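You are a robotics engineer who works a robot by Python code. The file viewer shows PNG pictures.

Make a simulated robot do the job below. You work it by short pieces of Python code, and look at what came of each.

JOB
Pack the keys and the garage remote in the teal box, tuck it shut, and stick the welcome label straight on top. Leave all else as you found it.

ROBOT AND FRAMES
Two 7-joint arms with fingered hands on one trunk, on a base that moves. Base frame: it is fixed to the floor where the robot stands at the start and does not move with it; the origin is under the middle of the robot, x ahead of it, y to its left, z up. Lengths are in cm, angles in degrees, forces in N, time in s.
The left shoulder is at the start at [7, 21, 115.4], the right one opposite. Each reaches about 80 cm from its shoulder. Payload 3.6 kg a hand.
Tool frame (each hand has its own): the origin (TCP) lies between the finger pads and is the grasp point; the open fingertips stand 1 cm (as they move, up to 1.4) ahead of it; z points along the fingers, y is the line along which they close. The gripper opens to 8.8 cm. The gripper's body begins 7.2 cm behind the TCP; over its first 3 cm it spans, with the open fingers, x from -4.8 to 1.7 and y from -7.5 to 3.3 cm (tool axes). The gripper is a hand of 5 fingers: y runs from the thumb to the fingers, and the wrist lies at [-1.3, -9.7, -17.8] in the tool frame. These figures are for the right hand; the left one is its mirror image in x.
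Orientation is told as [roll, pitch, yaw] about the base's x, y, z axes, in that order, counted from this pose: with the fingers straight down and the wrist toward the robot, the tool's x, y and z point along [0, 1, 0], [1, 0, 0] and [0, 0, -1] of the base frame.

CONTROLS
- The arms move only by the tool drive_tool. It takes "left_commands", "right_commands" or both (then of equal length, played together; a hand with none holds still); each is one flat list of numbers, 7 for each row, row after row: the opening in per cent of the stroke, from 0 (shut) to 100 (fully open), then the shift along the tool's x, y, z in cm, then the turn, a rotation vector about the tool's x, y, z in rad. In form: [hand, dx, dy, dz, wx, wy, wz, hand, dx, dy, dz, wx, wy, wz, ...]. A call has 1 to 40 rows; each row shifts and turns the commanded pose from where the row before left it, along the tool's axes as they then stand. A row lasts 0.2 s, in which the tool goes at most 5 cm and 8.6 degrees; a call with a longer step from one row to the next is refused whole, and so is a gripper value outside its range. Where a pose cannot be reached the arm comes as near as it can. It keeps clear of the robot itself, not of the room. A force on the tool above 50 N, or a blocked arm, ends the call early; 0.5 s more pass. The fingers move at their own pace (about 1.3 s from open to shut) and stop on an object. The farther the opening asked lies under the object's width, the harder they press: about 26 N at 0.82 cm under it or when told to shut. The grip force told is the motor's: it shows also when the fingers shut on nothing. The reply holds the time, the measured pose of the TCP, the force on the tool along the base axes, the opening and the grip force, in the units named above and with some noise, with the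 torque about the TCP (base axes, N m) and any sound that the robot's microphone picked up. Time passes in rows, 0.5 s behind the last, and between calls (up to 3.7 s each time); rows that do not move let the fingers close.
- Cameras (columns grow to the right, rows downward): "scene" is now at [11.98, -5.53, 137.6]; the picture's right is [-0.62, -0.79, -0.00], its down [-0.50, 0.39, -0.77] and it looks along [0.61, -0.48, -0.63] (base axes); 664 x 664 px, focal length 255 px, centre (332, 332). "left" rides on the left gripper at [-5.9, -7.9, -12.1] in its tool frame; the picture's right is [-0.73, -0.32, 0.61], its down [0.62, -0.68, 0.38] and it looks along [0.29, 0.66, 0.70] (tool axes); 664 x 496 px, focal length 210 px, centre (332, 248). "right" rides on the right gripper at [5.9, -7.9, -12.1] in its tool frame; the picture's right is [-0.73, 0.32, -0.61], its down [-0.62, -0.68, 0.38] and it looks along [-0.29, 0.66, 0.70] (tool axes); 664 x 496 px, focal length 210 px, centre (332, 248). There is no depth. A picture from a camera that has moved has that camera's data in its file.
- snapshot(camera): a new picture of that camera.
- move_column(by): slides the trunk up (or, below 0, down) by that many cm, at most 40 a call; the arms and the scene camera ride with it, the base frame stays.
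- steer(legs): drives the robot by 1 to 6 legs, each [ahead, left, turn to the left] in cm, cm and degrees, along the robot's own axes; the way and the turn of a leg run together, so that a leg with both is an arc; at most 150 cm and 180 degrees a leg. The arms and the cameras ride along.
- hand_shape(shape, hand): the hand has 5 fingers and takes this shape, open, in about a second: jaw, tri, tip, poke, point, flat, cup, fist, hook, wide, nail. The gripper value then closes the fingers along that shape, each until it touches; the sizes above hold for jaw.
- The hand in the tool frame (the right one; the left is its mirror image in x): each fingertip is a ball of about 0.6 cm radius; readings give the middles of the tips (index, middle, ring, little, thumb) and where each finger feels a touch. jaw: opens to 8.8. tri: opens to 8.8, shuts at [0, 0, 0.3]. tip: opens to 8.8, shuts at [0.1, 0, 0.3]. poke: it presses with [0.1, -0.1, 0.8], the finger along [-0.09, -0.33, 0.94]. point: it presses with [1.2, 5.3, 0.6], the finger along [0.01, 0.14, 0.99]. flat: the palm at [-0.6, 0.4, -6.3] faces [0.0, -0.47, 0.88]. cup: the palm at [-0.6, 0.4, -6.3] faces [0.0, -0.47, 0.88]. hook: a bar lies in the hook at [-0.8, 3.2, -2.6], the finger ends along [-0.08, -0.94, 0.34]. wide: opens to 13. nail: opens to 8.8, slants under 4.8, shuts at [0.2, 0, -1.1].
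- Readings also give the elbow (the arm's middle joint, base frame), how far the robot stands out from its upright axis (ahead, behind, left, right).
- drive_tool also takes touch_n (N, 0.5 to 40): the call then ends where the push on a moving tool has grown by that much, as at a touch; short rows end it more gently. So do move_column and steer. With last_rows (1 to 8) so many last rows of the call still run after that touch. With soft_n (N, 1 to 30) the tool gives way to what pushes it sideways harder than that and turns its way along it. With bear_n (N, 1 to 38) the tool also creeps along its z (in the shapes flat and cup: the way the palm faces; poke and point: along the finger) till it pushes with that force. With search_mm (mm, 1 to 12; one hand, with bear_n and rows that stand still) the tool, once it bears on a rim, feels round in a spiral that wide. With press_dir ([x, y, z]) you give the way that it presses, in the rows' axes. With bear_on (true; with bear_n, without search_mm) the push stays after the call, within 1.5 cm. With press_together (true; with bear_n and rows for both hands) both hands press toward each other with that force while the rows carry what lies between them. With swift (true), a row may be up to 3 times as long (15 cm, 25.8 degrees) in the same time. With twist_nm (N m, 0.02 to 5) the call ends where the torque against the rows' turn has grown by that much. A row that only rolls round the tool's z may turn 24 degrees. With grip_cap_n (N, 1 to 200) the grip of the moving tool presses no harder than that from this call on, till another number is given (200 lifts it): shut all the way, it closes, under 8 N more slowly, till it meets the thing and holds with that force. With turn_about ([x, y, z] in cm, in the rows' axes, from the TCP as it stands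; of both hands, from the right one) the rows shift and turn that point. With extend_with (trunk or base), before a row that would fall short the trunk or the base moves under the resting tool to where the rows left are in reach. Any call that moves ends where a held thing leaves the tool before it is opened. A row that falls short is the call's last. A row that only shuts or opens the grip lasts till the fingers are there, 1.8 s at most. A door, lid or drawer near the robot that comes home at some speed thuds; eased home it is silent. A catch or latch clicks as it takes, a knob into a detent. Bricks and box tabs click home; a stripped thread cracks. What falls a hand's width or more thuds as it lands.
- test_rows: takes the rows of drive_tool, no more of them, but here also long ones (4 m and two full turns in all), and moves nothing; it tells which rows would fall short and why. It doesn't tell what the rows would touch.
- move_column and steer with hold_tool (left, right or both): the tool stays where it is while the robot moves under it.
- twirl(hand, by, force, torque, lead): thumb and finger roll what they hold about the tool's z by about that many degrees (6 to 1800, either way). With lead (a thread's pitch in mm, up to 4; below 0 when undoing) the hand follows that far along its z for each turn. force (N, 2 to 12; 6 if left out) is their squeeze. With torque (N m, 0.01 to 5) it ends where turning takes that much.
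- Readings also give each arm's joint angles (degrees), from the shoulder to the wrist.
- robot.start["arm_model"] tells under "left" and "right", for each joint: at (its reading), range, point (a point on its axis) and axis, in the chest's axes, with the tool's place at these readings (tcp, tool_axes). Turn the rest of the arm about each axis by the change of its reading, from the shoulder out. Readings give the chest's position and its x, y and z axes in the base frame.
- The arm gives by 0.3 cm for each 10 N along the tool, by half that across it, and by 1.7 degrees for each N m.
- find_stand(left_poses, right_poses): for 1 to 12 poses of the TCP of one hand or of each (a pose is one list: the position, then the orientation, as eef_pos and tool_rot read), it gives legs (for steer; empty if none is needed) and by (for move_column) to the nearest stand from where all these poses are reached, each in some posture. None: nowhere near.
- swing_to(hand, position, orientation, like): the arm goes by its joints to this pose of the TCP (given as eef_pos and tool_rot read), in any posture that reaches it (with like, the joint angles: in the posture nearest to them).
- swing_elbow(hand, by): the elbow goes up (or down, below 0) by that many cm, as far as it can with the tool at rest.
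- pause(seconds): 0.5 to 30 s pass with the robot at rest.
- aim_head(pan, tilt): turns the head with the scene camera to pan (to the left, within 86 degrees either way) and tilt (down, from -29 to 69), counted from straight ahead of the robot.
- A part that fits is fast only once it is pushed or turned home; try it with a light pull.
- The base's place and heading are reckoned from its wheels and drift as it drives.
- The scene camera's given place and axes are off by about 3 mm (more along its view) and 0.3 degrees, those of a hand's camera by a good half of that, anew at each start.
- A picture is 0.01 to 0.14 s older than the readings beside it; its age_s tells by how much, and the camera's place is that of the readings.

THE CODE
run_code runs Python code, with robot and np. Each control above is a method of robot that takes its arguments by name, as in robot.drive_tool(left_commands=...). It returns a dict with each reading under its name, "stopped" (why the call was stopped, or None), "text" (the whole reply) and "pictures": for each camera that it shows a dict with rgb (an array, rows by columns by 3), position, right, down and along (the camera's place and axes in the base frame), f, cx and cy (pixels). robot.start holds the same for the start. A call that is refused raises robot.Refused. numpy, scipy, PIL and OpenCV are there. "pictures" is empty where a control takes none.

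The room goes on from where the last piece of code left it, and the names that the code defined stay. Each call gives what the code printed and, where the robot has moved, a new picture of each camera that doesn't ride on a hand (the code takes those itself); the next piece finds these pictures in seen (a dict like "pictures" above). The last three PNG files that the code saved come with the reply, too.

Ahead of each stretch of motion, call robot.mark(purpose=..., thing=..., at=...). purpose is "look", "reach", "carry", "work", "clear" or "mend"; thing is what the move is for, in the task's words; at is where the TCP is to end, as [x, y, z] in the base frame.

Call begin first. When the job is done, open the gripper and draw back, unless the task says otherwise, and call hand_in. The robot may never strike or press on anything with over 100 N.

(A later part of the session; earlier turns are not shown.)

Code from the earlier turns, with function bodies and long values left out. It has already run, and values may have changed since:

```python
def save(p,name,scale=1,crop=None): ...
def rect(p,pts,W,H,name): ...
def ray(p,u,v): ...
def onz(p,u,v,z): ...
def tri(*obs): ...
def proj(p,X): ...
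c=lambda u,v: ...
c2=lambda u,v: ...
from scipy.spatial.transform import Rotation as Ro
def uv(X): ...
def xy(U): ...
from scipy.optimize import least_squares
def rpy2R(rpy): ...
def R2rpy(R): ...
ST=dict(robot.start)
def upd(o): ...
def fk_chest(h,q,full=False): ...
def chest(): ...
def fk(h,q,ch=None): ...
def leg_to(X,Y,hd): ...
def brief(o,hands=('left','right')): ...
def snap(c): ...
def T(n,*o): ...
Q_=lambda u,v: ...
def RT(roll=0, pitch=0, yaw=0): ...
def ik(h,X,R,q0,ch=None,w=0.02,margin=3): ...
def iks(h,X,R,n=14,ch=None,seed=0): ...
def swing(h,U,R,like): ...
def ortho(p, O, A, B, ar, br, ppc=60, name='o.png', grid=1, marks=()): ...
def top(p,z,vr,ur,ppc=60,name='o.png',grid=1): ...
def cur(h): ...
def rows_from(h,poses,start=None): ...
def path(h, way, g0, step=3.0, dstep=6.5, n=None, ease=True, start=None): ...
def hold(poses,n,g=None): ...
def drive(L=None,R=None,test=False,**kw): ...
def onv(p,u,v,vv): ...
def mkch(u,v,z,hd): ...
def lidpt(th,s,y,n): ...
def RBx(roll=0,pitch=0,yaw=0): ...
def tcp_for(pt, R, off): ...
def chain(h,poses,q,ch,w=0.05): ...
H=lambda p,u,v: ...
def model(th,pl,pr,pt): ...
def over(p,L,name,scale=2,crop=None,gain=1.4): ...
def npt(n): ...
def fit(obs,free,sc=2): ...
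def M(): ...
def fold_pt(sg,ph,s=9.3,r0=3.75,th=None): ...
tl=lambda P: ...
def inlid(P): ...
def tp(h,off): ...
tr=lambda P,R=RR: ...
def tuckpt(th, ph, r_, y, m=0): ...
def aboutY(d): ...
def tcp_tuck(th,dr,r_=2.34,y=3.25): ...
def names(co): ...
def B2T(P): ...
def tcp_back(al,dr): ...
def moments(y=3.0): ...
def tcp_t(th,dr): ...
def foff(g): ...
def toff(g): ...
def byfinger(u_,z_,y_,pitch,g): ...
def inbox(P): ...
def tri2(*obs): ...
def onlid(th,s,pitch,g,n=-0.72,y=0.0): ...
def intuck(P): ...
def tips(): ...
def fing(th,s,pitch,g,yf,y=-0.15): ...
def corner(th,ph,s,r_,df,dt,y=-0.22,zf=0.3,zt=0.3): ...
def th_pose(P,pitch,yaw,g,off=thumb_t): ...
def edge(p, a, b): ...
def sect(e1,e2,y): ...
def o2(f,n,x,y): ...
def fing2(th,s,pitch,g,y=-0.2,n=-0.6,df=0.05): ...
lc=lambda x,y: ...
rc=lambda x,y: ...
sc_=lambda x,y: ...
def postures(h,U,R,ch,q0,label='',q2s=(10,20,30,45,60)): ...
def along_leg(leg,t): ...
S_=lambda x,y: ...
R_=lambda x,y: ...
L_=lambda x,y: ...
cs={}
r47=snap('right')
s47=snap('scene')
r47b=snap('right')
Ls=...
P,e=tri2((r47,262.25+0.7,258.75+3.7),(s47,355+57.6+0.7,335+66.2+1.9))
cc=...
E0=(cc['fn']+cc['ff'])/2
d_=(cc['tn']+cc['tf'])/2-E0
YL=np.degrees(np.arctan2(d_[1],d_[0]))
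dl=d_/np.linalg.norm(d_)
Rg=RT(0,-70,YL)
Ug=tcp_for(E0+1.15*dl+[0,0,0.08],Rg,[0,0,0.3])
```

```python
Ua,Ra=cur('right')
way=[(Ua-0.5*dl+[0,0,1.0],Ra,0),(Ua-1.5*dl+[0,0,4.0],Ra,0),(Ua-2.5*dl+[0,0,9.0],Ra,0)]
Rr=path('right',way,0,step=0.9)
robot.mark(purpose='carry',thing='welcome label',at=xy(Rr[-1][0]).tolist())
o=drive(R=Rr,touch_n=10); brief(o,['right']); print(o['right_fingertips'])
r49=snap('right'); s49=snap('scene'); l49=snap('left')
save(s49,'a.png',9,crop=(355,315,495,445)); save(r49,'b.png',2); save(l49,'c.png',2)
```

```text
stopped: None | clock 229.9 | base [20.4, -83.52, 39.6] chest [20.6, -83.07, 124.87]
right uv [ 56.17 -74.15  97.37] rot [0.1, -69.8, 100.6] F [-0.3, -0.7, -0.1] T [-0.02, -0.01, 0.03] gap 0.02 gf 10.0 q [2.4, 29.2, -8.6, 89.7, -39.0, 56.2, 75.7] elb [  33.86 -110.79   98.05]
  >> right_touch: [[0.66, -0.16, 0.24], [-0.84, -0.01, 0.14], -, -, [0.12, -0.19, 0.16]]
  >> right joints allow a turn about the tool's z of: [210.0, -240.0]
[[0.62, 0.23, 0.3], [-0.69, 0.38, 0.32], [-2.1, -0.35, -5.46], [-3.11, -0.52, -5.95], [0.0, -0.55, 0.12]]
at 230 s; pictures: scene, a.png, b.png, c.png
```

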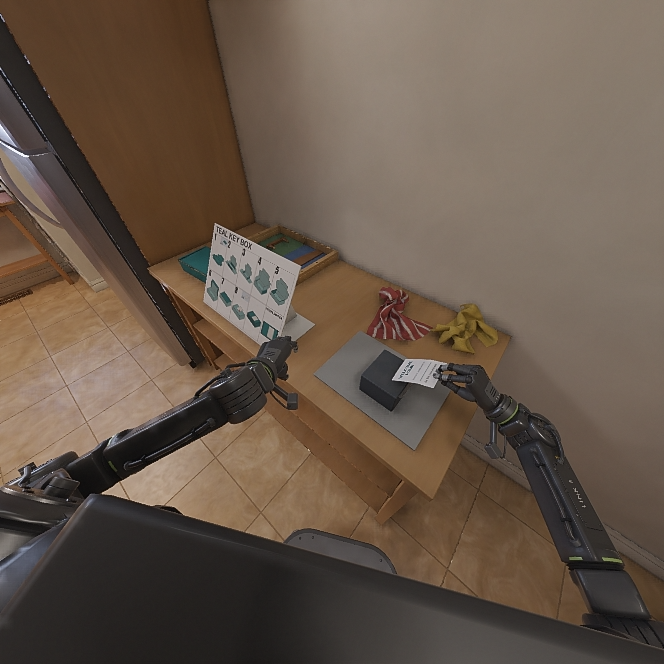

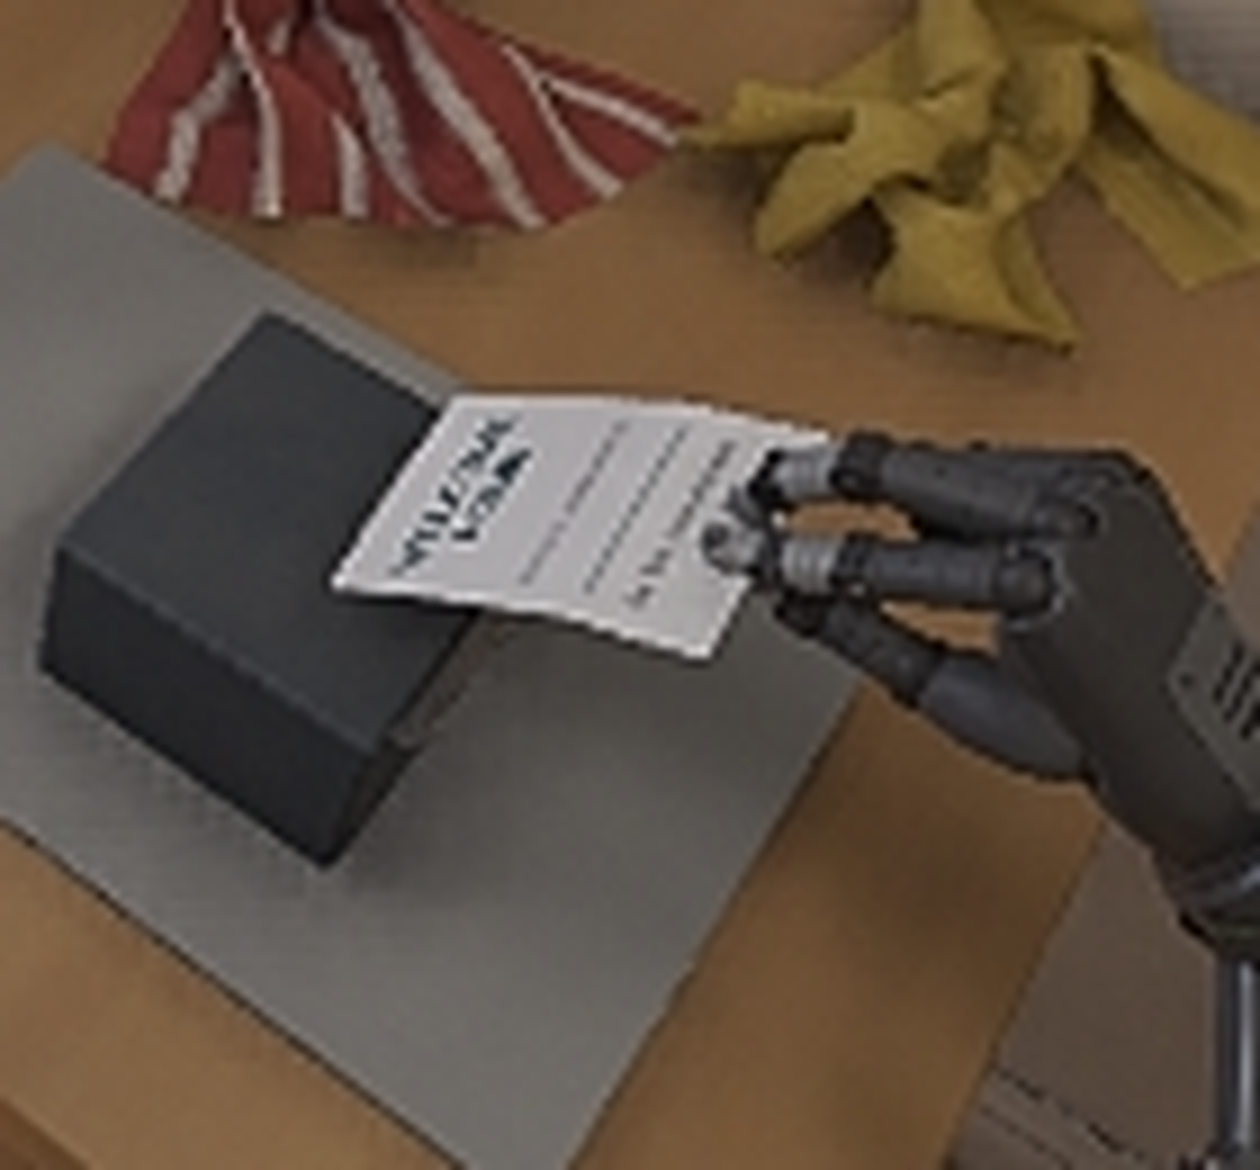

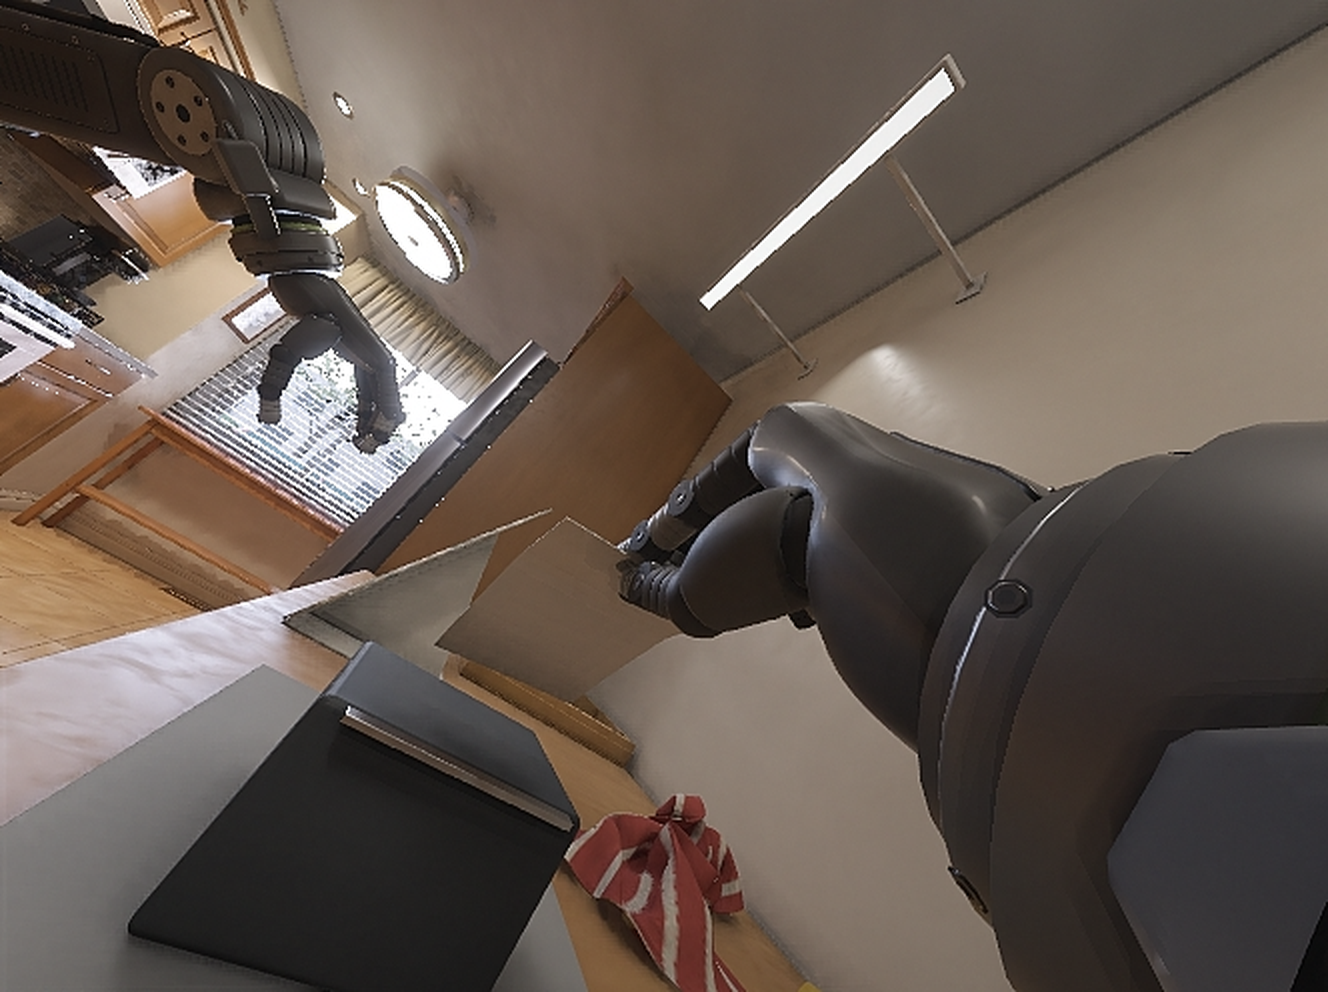

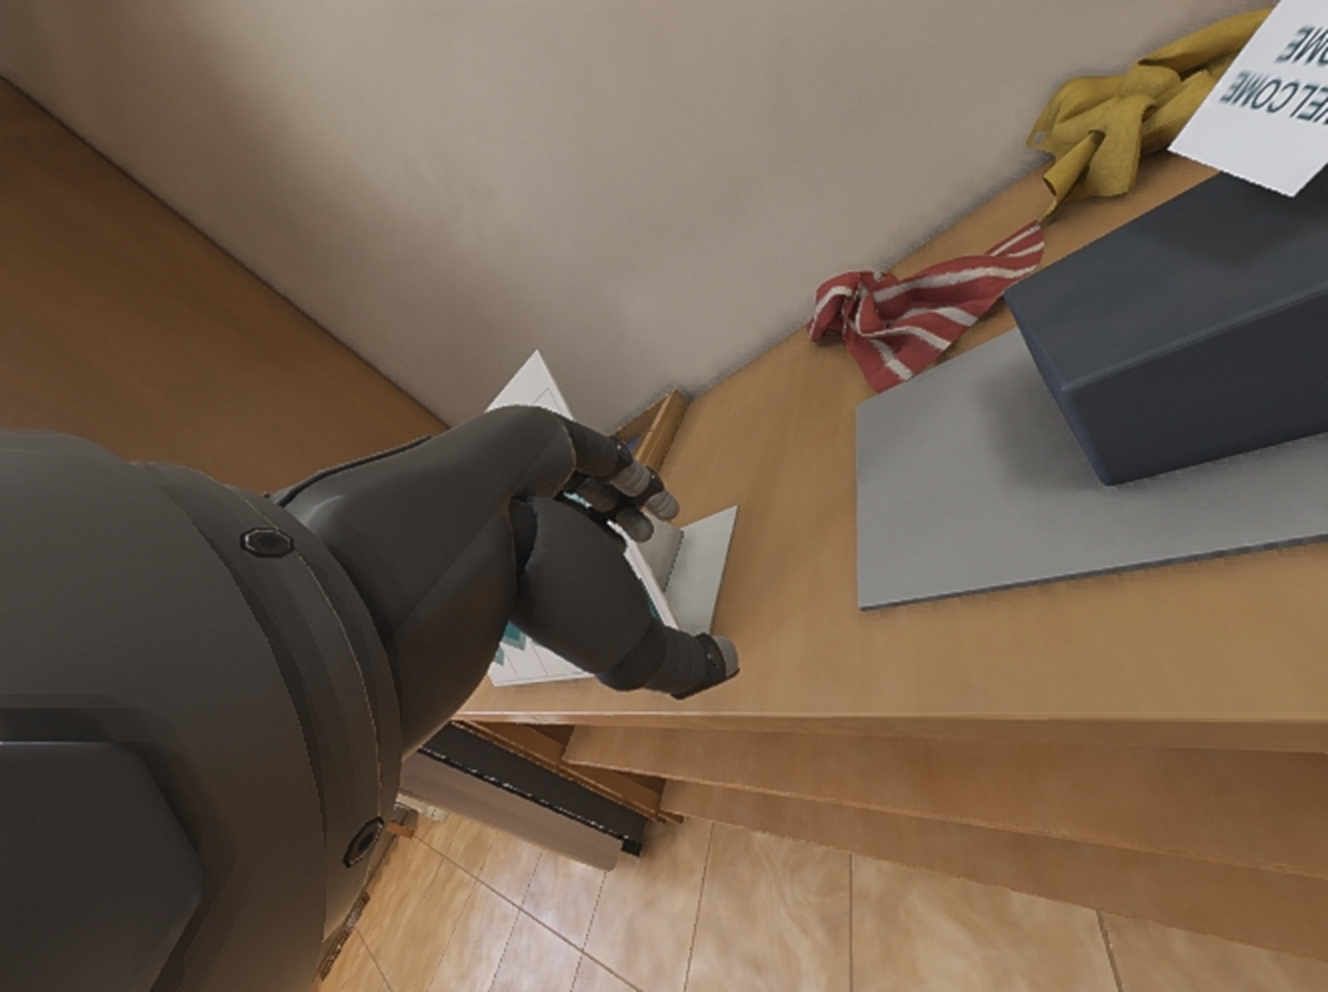

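```python
def intool(P,h='right'):
    U,R=cur(h); return R.T@(xy(P)-xy(U))
S_=lambda x,y:(s49,355+x/9+0.7,315+y/9+1.9); R_=lambda x,y:(r49,x/2+0.7,y/2+3.5); L_=lambda x,y:(l49,x/2,y/2)
LB={}
for n,ob in [('tn',[S_(330,586),R_(436,645),L_(1293,196)]),('tf',[S_(457,391),R_(567,704),L_(1168,150)]),('fn',[S_(708,661),R_(567,517)])]:
    P,e=tri2(*ob); LB[n]=intool(P); print(n,P,LB[n],round(e,2))
print(np.linalg.norm(LB['tn']-LB['tf']),np.linalg.norm(LB['tn']-LB['fn']))
save(r49,'a.png',8,crop=(200,235,360,365))
```

```text
tn [ 52.6  -65.49  90.56] [ 3.39 -3.38 10.55] 0.23
tf [ 60.08 -64.79  91.31] [-4.1  -2.48 10.8 ] 0.24
fn [ 52.52 -74.96  97.06] [ 3.66 -0.55 -0.58] 0.09
7.548397690026729 11.486982629043265
at 230 s; pictures: a.png
```

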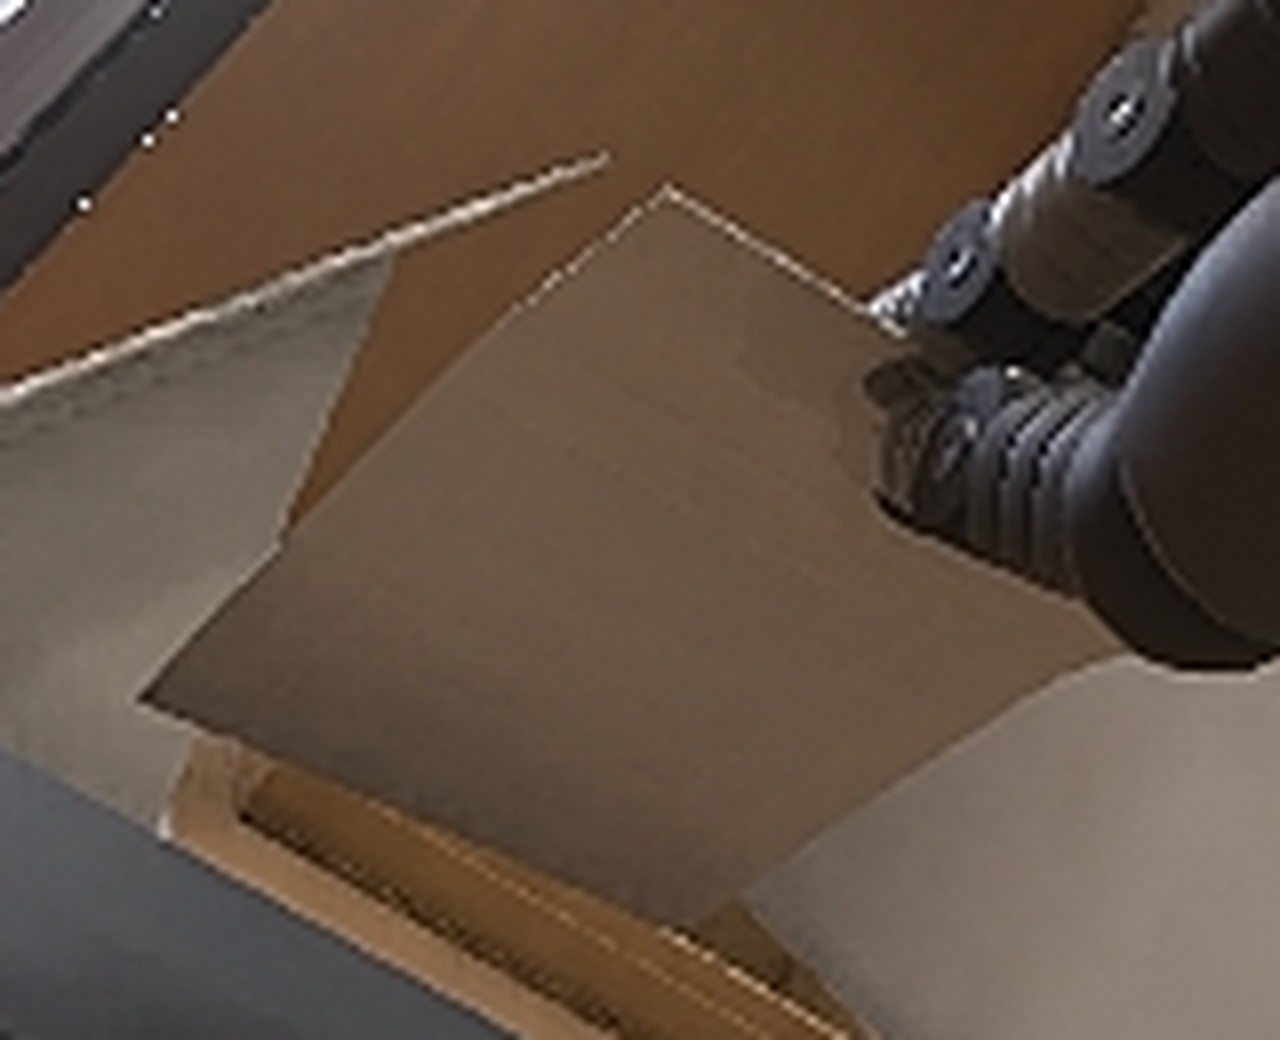

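```python
def best(h,U,R,ch,q0,q2s):
    X=xy(U); cp,cR=ch; Xc=cR.T@(X-cp); Rc=cR.T@R; out=[]
    for q2 in q2s:
        def f(x):
            q=np.r_[x[0],q2,x[1:]]; p_,r_=fk_chest(h,q); return np.r_[p_-Xc,Ro.from_matrix(r_@Rc.T).as_rotvec()*30]
        s=least_squares(f,np.r_[q0[0],q0[2:]],max_nfev=40); q=np.r_[s.x[0],q2,s.x[1:]]
        if np.abs(s.fun).max()<0.2: out.append((q.round(0).astype(int).tolist(),uv(fk(h,q,ch)[2][3]).round(0).tolist()))
    return out
for st in [(0,16,122,10),(0,20,122,5),(2,20,122,12),(0,14,122,20),(2,20,116,12)]:
    ch=mkch(*st); print(st)
    for nm,U,R in [('A',B2T([-10.6,-1.8,4.3]),RBx(0,-82,0)),('C',B2T([-17,-5,5]),RBx(0,-65,8))]:
        print('  ',nm,*best('right',U,R,ch,np.array([10,0,-50,70,-110,-60,120.]),(-10,0,10)))
    for nm,U,R in [('D',B2T([-2,-1.8,0.7]),RBx(0,-3,-55)),('E',B2T([-12,-1.8,0.7]),RBx(0,-3,-30))]:
        print('  ',nm,*best('left',U,R,ch,np.array([30,10,-20,64,50,-60,-50.]),(0,10,20)))
```

```text
(0, 16, 122, 10)
   A ([-1, -10, -29, 74, -150, -53, 135], [11.0, 4.0, 92.0]) ([6, 0, -45, 74, -127, -62, 123], [15.0, -0.0, 92.0]) ([24, 10, -75, 74, -97, -81, 115], [24.0, -4.0, 94.0])
   C ([-23, -10, -22, 107, -151, -20, 132], [-0.0, 1.0, 93.0]) ([-18, 0, -31, 107, -123, -28, 111], [3.0, -3.0, 92.0]) ([-11, 10, -41, 107, -106, -40, 101], [7.0, -7.0, 92.0])
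   D ([41, 0, -25, 65, 41, -70, -38], [25.0, 41.0, 101.0]) ([48, 10, -46, 65, 56, -60, -29], [26.0, 45.0, 103.0])
   E ([16, 0, -26, 102, 12, -77, -6], [14.0, 39.0, 93.0]) ([22, 10, -36, 102, 18, -74, 6], [16.0, 44.0, 95.0]) ([32, 20, -50, 102, 25, -69, 20], [19.0, 49.0, 98.0])
(0, 20, 122, 5)
   A ([-3, -10, -26, 77, -157, -49, 142], [9.0, 6.0, 92.0]) ([3, 0, -42, 77, -134, -56, 129], [12.0, 2.0, 92.0]) ([17, 10, -65, 77, -108, -71, 119], [19.0, -2.0, 93.0])
   C ([-25, -10, -19, 109, -173, -15, 156], [-2.0, 5.0, 94.0]) ([-20, 0, -27, 109, -133, -21, 122], [0.0, 0.0, 92.0]) ([-14, 10, -37, 109, -111, -31, 107], [4.0, -4.0, 92.0])
   D ([37, 0, -22, 71, 35, -71, -34], [26.0, 42.0, 99.0]) ([43, 10, -40, 71, 48, -63, -24], [27.0, 47.0, 101.0]) ([57, 20, -69, 71, 67, -48, -12], [30.0, 52.0, 107.0])
   E ([15, 0, -26, 105, 8, -78, -1], [15.0, 41.0, 93.0]) ([21, 10, -37, 105, 14, -76, 12], [18.0, 46.0, 94.0]) ([31, 20, -51, 105, 20, -71, 26], [21.0, 52.0, 97.0])
(2, 20, 122, 12)
   A ([-11, -10, -20, 85, -161, -49, 143], [9.0, 7.0, 92.0]) ([-6, 0, -32, 85, -140, -55, 130], [12.0, 2.0, 91.0]) ([2, 10, -48, 85, -121, -65, 120], [17.0, -1.0, 92.0])
   C ([-31, -10, -15, 114, -169, -18, 153], [-1.0, 4.0, 95.0]) ([-28, 0, -22, 114, -137, -24, 125], [1.0, -0.0, 94.0]) ([-23, 10, -31, 114, -117, -33, 110], [4.0, -5.0, 93.0])
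   D ([41, 0, -37, 68, 43, -66, -29], [26.0, 45.0, 101.0]) ([53, 10, -62, 68, 60, -54, -17], [29.0, 50.0, 105.0])
   E ([17, 0, -36, 103, 9, -77, 3], [16.0, 43.0, 93.0]) ([27, 10, -48, 103, 16, -74, 17], [19.0, 48.0, 96.0]) ([43, 20, -69, 103, 25, -67, 37], [23.0, 54.0, 101.0])
(0, 14, 122, 20)
   A ([-4, -10, -21, 79, -150, -54, 133], [12.0, 3.0, 92.0]) ([1, 0, -35, 79, -130, -62, 122], [16.0, -1.0, 91.0]) ([11, 10, -53, 79, -110, -75, 114], [21.0, -4.0, 92.0])
   C ([-26, -10, -18, 110, -142, -25, 124], [1.0, -1.0, 94.0]) ([-22, 0, -26, 110, -121, -33, 109], [5.0, -5.0, 93.0]) ([-16, 10, -35, 110, -107, -44, 101], [9.0, -9.0, 92.0])
   D ([60, 0, -64, 47, 74, -52, -37], [26.0, 43.0, 108.0])
   E ([25, 0, -37, 94, 19, -73, -4], [14.0, 40.0, 95.0]) ([35, 10, -52, 94, 27, -68, 10], [16.0, 46.0, 98.0]) ([64, 20, -90, 94, 40, -50, 41], [22.0, 53.0, 109.0])
(2, 20, 116, 12)
   A ([-13, -10, -22, 99, -155, -39, 135], [8.0, 6.0, 86.0]) ([-8, 0, -31, 99, -135, -45, 120], [11.0, 2.0, 85.0]) ([-1, 10, -44, 99, -118, -56, 110], [15.0, -2.0, 85.0])
   C ([-32, -10, -19, 126, -143, -9, 124], [-2.0, 4.0, 89.0]) ([-28, 0, -24, 126, -111, -19, 96], [1.0, -0.0, 88.0]) ([-23, 10, -31, 126, -99, -30, 88], [4.0, -5.0, 87.0])
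   D ([45, 0, -35, 74, 42, -75, -24], [27.0, 45.0, 96.0]) ([55, 10, -56, 74, 58, -63, -14], [29.0, 50.0, 100.0])
   E ([24, 0, -37, 109, 12, -87, 6], [19.0, 43.0, 89.0]) ([33, 10, -48, 109, 21, -83, 20], [21.0, 49.0, 91.0]) ([49, 20, -66, 109, 30, -75, 38], [25.0, 55.0, 97.0])
at 230 s; pictures: none, as the robot has not moved
```

```python
x0,y0,h0=ST['robot x, y, heading']; B0=uv(np.array([x0,y0,0.])); hd=h0-9.5
def body(x,y,z): 
    a=np.radians(hd); return B0+np.array([x*np.cos(a)-y*np.sin(a),x*np.sin(a)+y*np.cos(a),z])
Ua,Ra=cur('right')
way=[((Ua+body(41,-8,109))/2+[0,0,1.5],RT(0,-73,(91+hd+8)/2),0),(body(41,-8,109),RT(0,-76,hd+8),0)]
Rr=path('right',way,0,step=2.0,dstep=5)
t_=drive(R=Rr,test=True); print(len(Rr),t_['text'])
q=ST['right_joint angles']
for P in Rr[::3]+[Rr[-1]]:
    q,e1,e2=ik('right',xy(P[0]),P[1],q); print(q.round(0),round(e1,2),uv(fk('right',q)[2][3]).round(0))
Xs=xy([-2.5,14,0]); leg=leg_to(Xs[0],Xs[1],9.5+6); print(leg)
tipL=xy(Rr[-1][0]+uv(Rr[-1][1]@LB['tf']))
def along_leg(leg,t,pts):
    th=np.radians(leg[2])*t; d=np.array(leg[:2])*t
    if abs(th)>1e-6: d=np.array([[np.sin(th),-(1-np.cos(th))],[1-np.cos(th),np.sin(th)]])/th@d
    h=np.radians(h0); Rh=lambda a:np.array([[np.cos(a),-np.sin(a)],[np.sin(a),np.cos(a)]])
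    c=np.array([x0,y0])+Rh(h)@d
    return [uv(np.r_[c+Rh(th)@(np.array(P[:2])-[x0,y0]),P[2]]).round(0).tolist() for P in pts]
for t in np.linspace(0,1,11): print(along_leg(leg,t,[[x0,y0,0],xy(tp('left',[0,3.3,1])),ST['left_elbow'],tipL]))
```

```text
13 every row is in reach
right fingertips at the last pose, as now bent (base frame): [[56.8, -62.8, 109.1], [57.9, -63.7, 109.3], [55.0, -68.9, 109.9], [55.4, -69.9, 109.9], [57.1, -63.4, 108.4]]
[  1.  29.  -8.  92. -39.  54.  76.] 0.0 [  33. -111.   98.]
[-10.  26.  -4. 112. -43.  34.  75.] 0.0 [  28. -112.   97.]
[-19.  19.  -6. 127. -50.  16.  71.] 0.0 [  22. -112.   96.]
[-26.   6. -12. 136. -59.   5.  61.] 0.0 [  15. -108.   96.]
[-34. -13. -15. 138. -64.  10.  47.] 0.0 [   7. -101.   99.]
[-34. -13. -15. 138. -64.  10.  47.] 0.0 [   7. -101.   99.]
[22.670731164807382, 98.2935552792339, -24.1]
[[6.0, -86.0, 0.0], [39.0, -45.0, 97.0], [-5.0, -43.0, 103.0], [56.0, -69.0, 104.0]]
[[4.0, -76.0, 0.0], [38.0, -36.0, 97.0], [-6.0, -33.0, 103.0], [54.0, -62.0, 104.0]]
[[1.0, -66.0, 0.0], [38.0, -28.0, 97.0], [-7.0, -22.0, 103.0], [52.0, -54.0, 104.0]]
[[-1.0, -56.0, 0.0], [37.0, -20.0, 97.0], [-7.0, -12.0, 103.0], [51.0, -46.0, 104.0]]
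[[-2.0, -46.0, 0.0], [37.0, -11.0, 97.0], [-7.0, -2.0, 103.0], [50.0, -38.0, 104.0]]
[[-3.0, -36.0, 0.0], [37.0, -3.0, 97.0], [-6.0, 8.0, 103.0], [49.0, -31.0, 104.0]]
[[-4.0, -26.0, 0.0], [38.0, 5.0, 97.0], [-5.0, 18.0, 103.0], [48.0, -23.0, 104.0]]
[[-4.0, -16.0, 0.0], [39.0, 14.0, 97.0], [-3.0, 28.0, 103.0], [48.0, -15.0, 104.0]]
[[-4.0, -6.0, 0.0], [41.0, 22.0, 97.0], [-1.0, 38.0, 103.0], [48.0, -7.0, 104.0]]
[[-4.0, 4.0, 0.0], [42.0, 30.0, 97.0], [2.0, 48.0, 103.0], [49.0, 1.0, 104.0]]
[[-2.0, 14.0, 0.0], [44.0, 38.0, 97.0], [4.0, 58.0, 103.0], [50.0, 9.0, 104.0]]
at 230 s; pictures: scene
```

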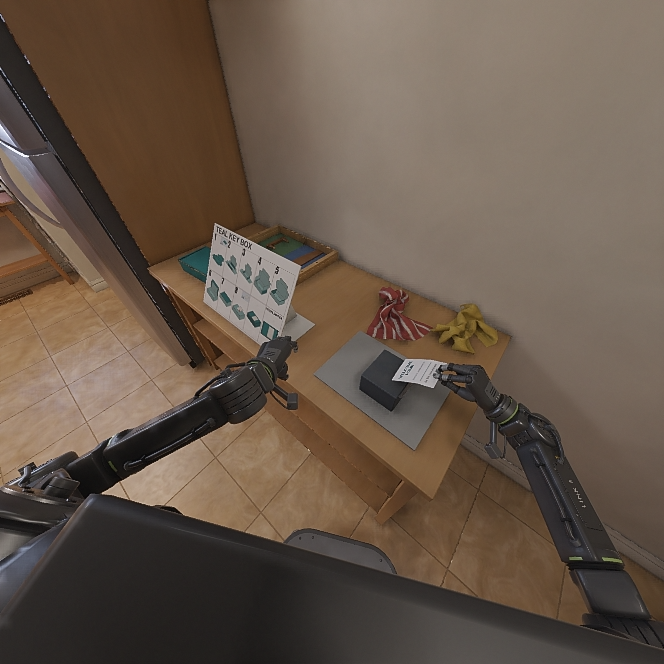

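```python
way=[((Ua+body(42.5,-9,108))/2+[0,0,1.5],RT(0,-73,(91+hd+10)/2),0),(body(42.5,-9,108),RT(0,-76,hd+10),0)]
Rr=path('right',way,0,step=2.0,dstep=5)
t_=drive(R=Rr,test=True); print(t_['text'])
robot.mark(purpose='carry',thing='welcome label',at=xy(B2T([-10.6,-1.8,4.3])).tolist())
o=drive(R=Rr); brief(o,['right'])
s50=snap('scene')
ok=o['stopped'] is None and o['right_finger_force']>5 and np.linalg.norm(uv(np.array(o['right_eef_pos']))-Rr[-1][0])<1.5
if ok:
    o=upd(robot.steer(legs=[leg])); brief(o)
s51=snap('scene'); l51=snap('left'); r51=snap('right')
save(s51,'a.png',2); save(l51,'b.png',2); save(r51,'c.png',2)
```

```text
every row is in reach
right fingertips at the last pose, as now bent (base frame): [[58.6, -62.6, 108.1], [59.7, -63.5, 108.3], [57.0, -68.8, 108.9], [57.4, -69.8, 108.9], [58.9, -63.2, 107.4]]
stopped: None | clock 233.1 | base [20.4, -83.52, 39.6] chest [20.47, -83.18, 124.94]
right uv [ 47.63 -72.06 107.92] rot [0.4, -76.0, 49.3] F [0.0, 0.2, -0.5] T [-0.02, 0.0, -0.02] gap 0.02 gf 9.9 q [-29.6, -8.6, -12.3, 135.1, -60.4, 9.3, 49.1] elb [   9.32 -101.94   97.13]
  >> right_touch: [[0.68, 0.01, 0.18], [-0.83, 0.1, 0.14], -, -, [0.16, -0.17, 0.2]]
  >> right joints allow a turn about the tool's z of: [0.0, -70.0]
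stopped: None | clock 239.9 | base [-5.43, 13.82, 16.9] chest [-5.11, 13.84, 124.97]
left uv [39.93 38.82 96.97] rot [-0.3, -23.4, 16.3] F [0.4, -0.3, -0.1] T [0.0, 0.0, 0.01] gap 5.16 gf 0.1 q [5.1, 47.6, -32.6, 137.3, -4.9, -69.3, 56.7] elb [  2.91  58.18 103.33]
right uv [ 40.47  10.93 107.98] rot [0.2, -76.0, 26.7] F [0.4, -0.1, 0.0] T [-0.01, 0.01, -0.02] gap 0.02 gf 10.3 q [-29.0, -5.8, -13.8, 135.0, -45.1, 6.8, 34.4] elb [-5.66 -3.4  97.14]
  >> right_touch: [[0.72, 0.19, 0.31], [-0.51, 0.05, 0.17], -, -, [0.03, 0.03, 0.31]]
at 240 s; pictures: scene, a.png, b.png, c.png
```

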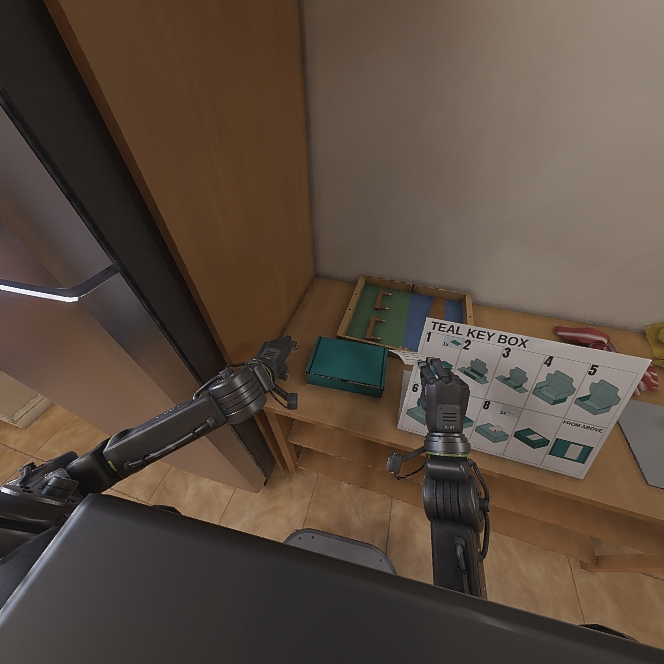

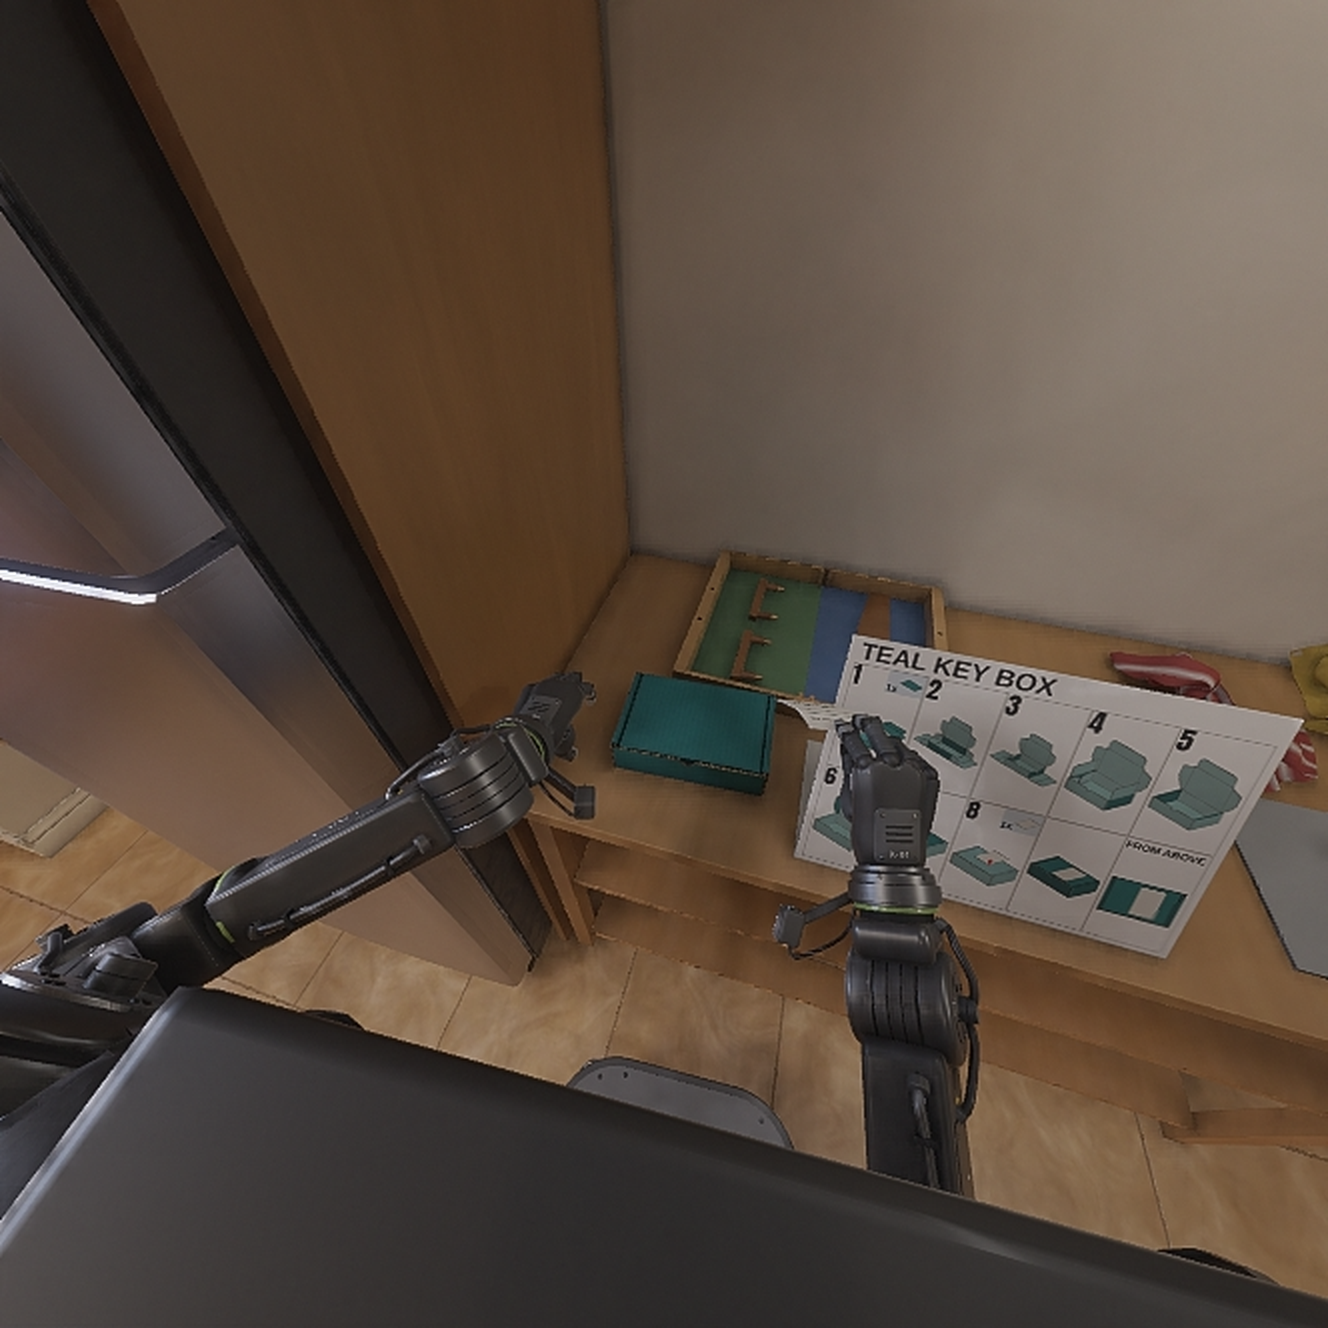

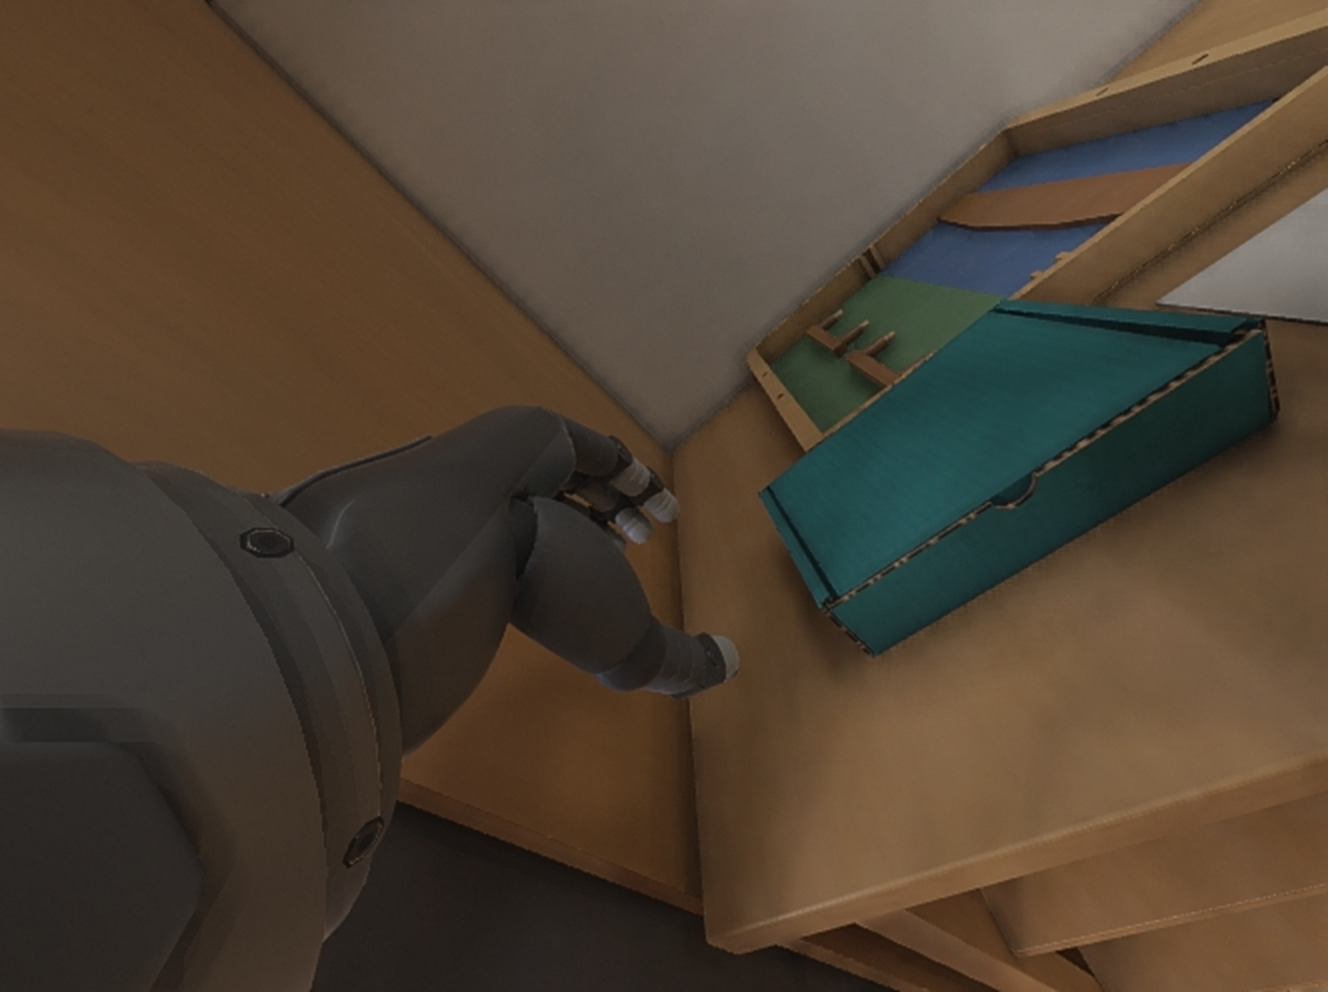

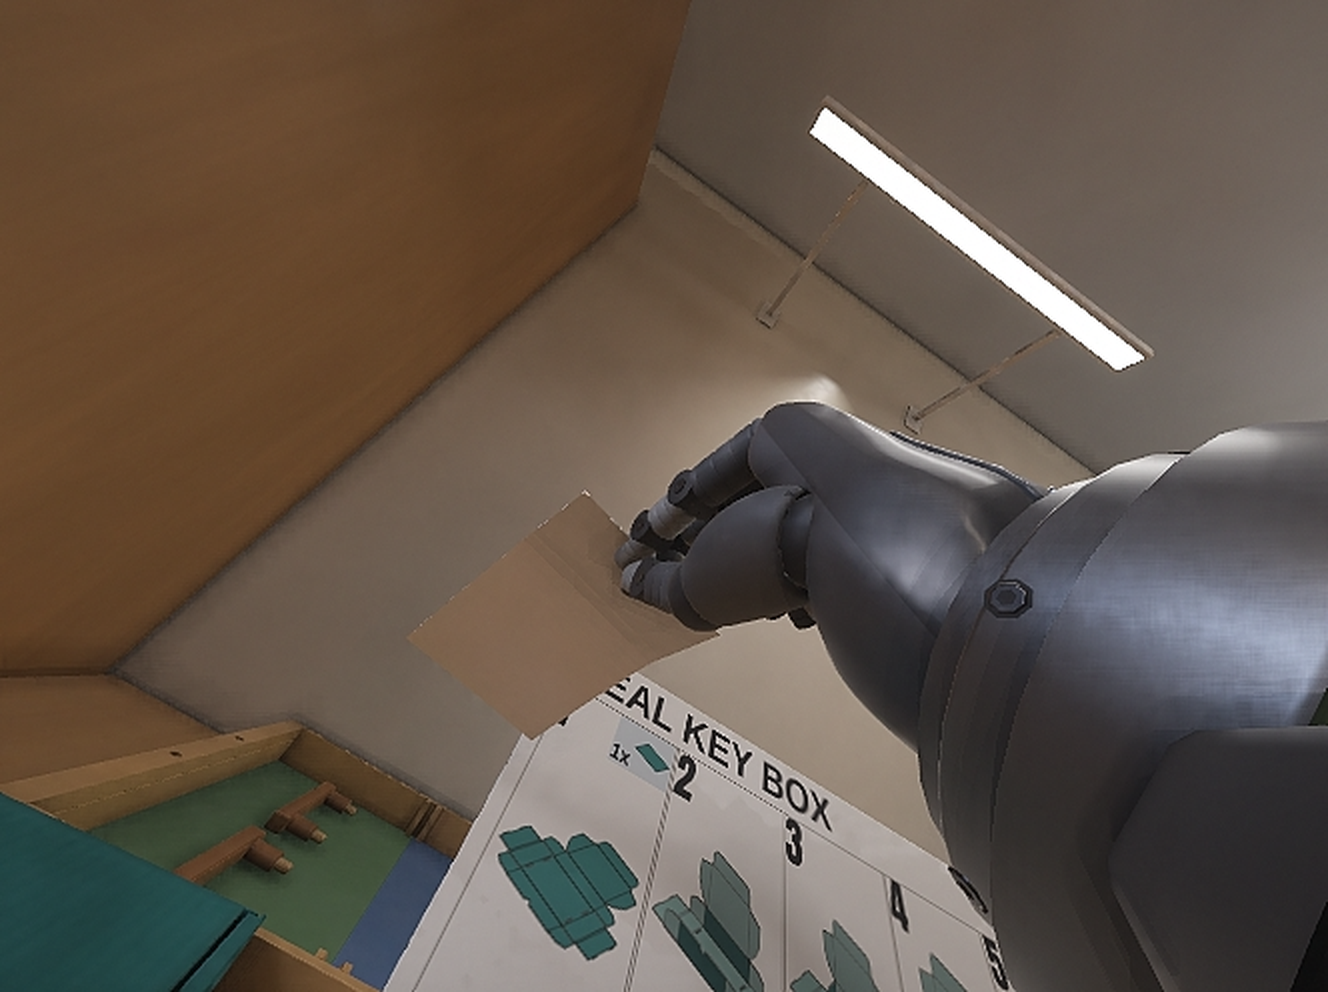

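```python
save(s51,'a.png',10,crop=(295,320,445,410)); save(r51,'b.png',7,crop=(190,230,380,385)); save(l51,'c.png',4.5,crop=(365,130,655,345))
print(ST['right_fingertips'])
```

```text
[[0.63, 0.32, 0.29], [-0.72, 0.4, 0.31], [-2.1, -0.35, -5.46], [-3.11, -0.52, -5.95], [0.11, -0.28, 0.26]]
at 240 s; pictures: a.png, b.png, c.png
```

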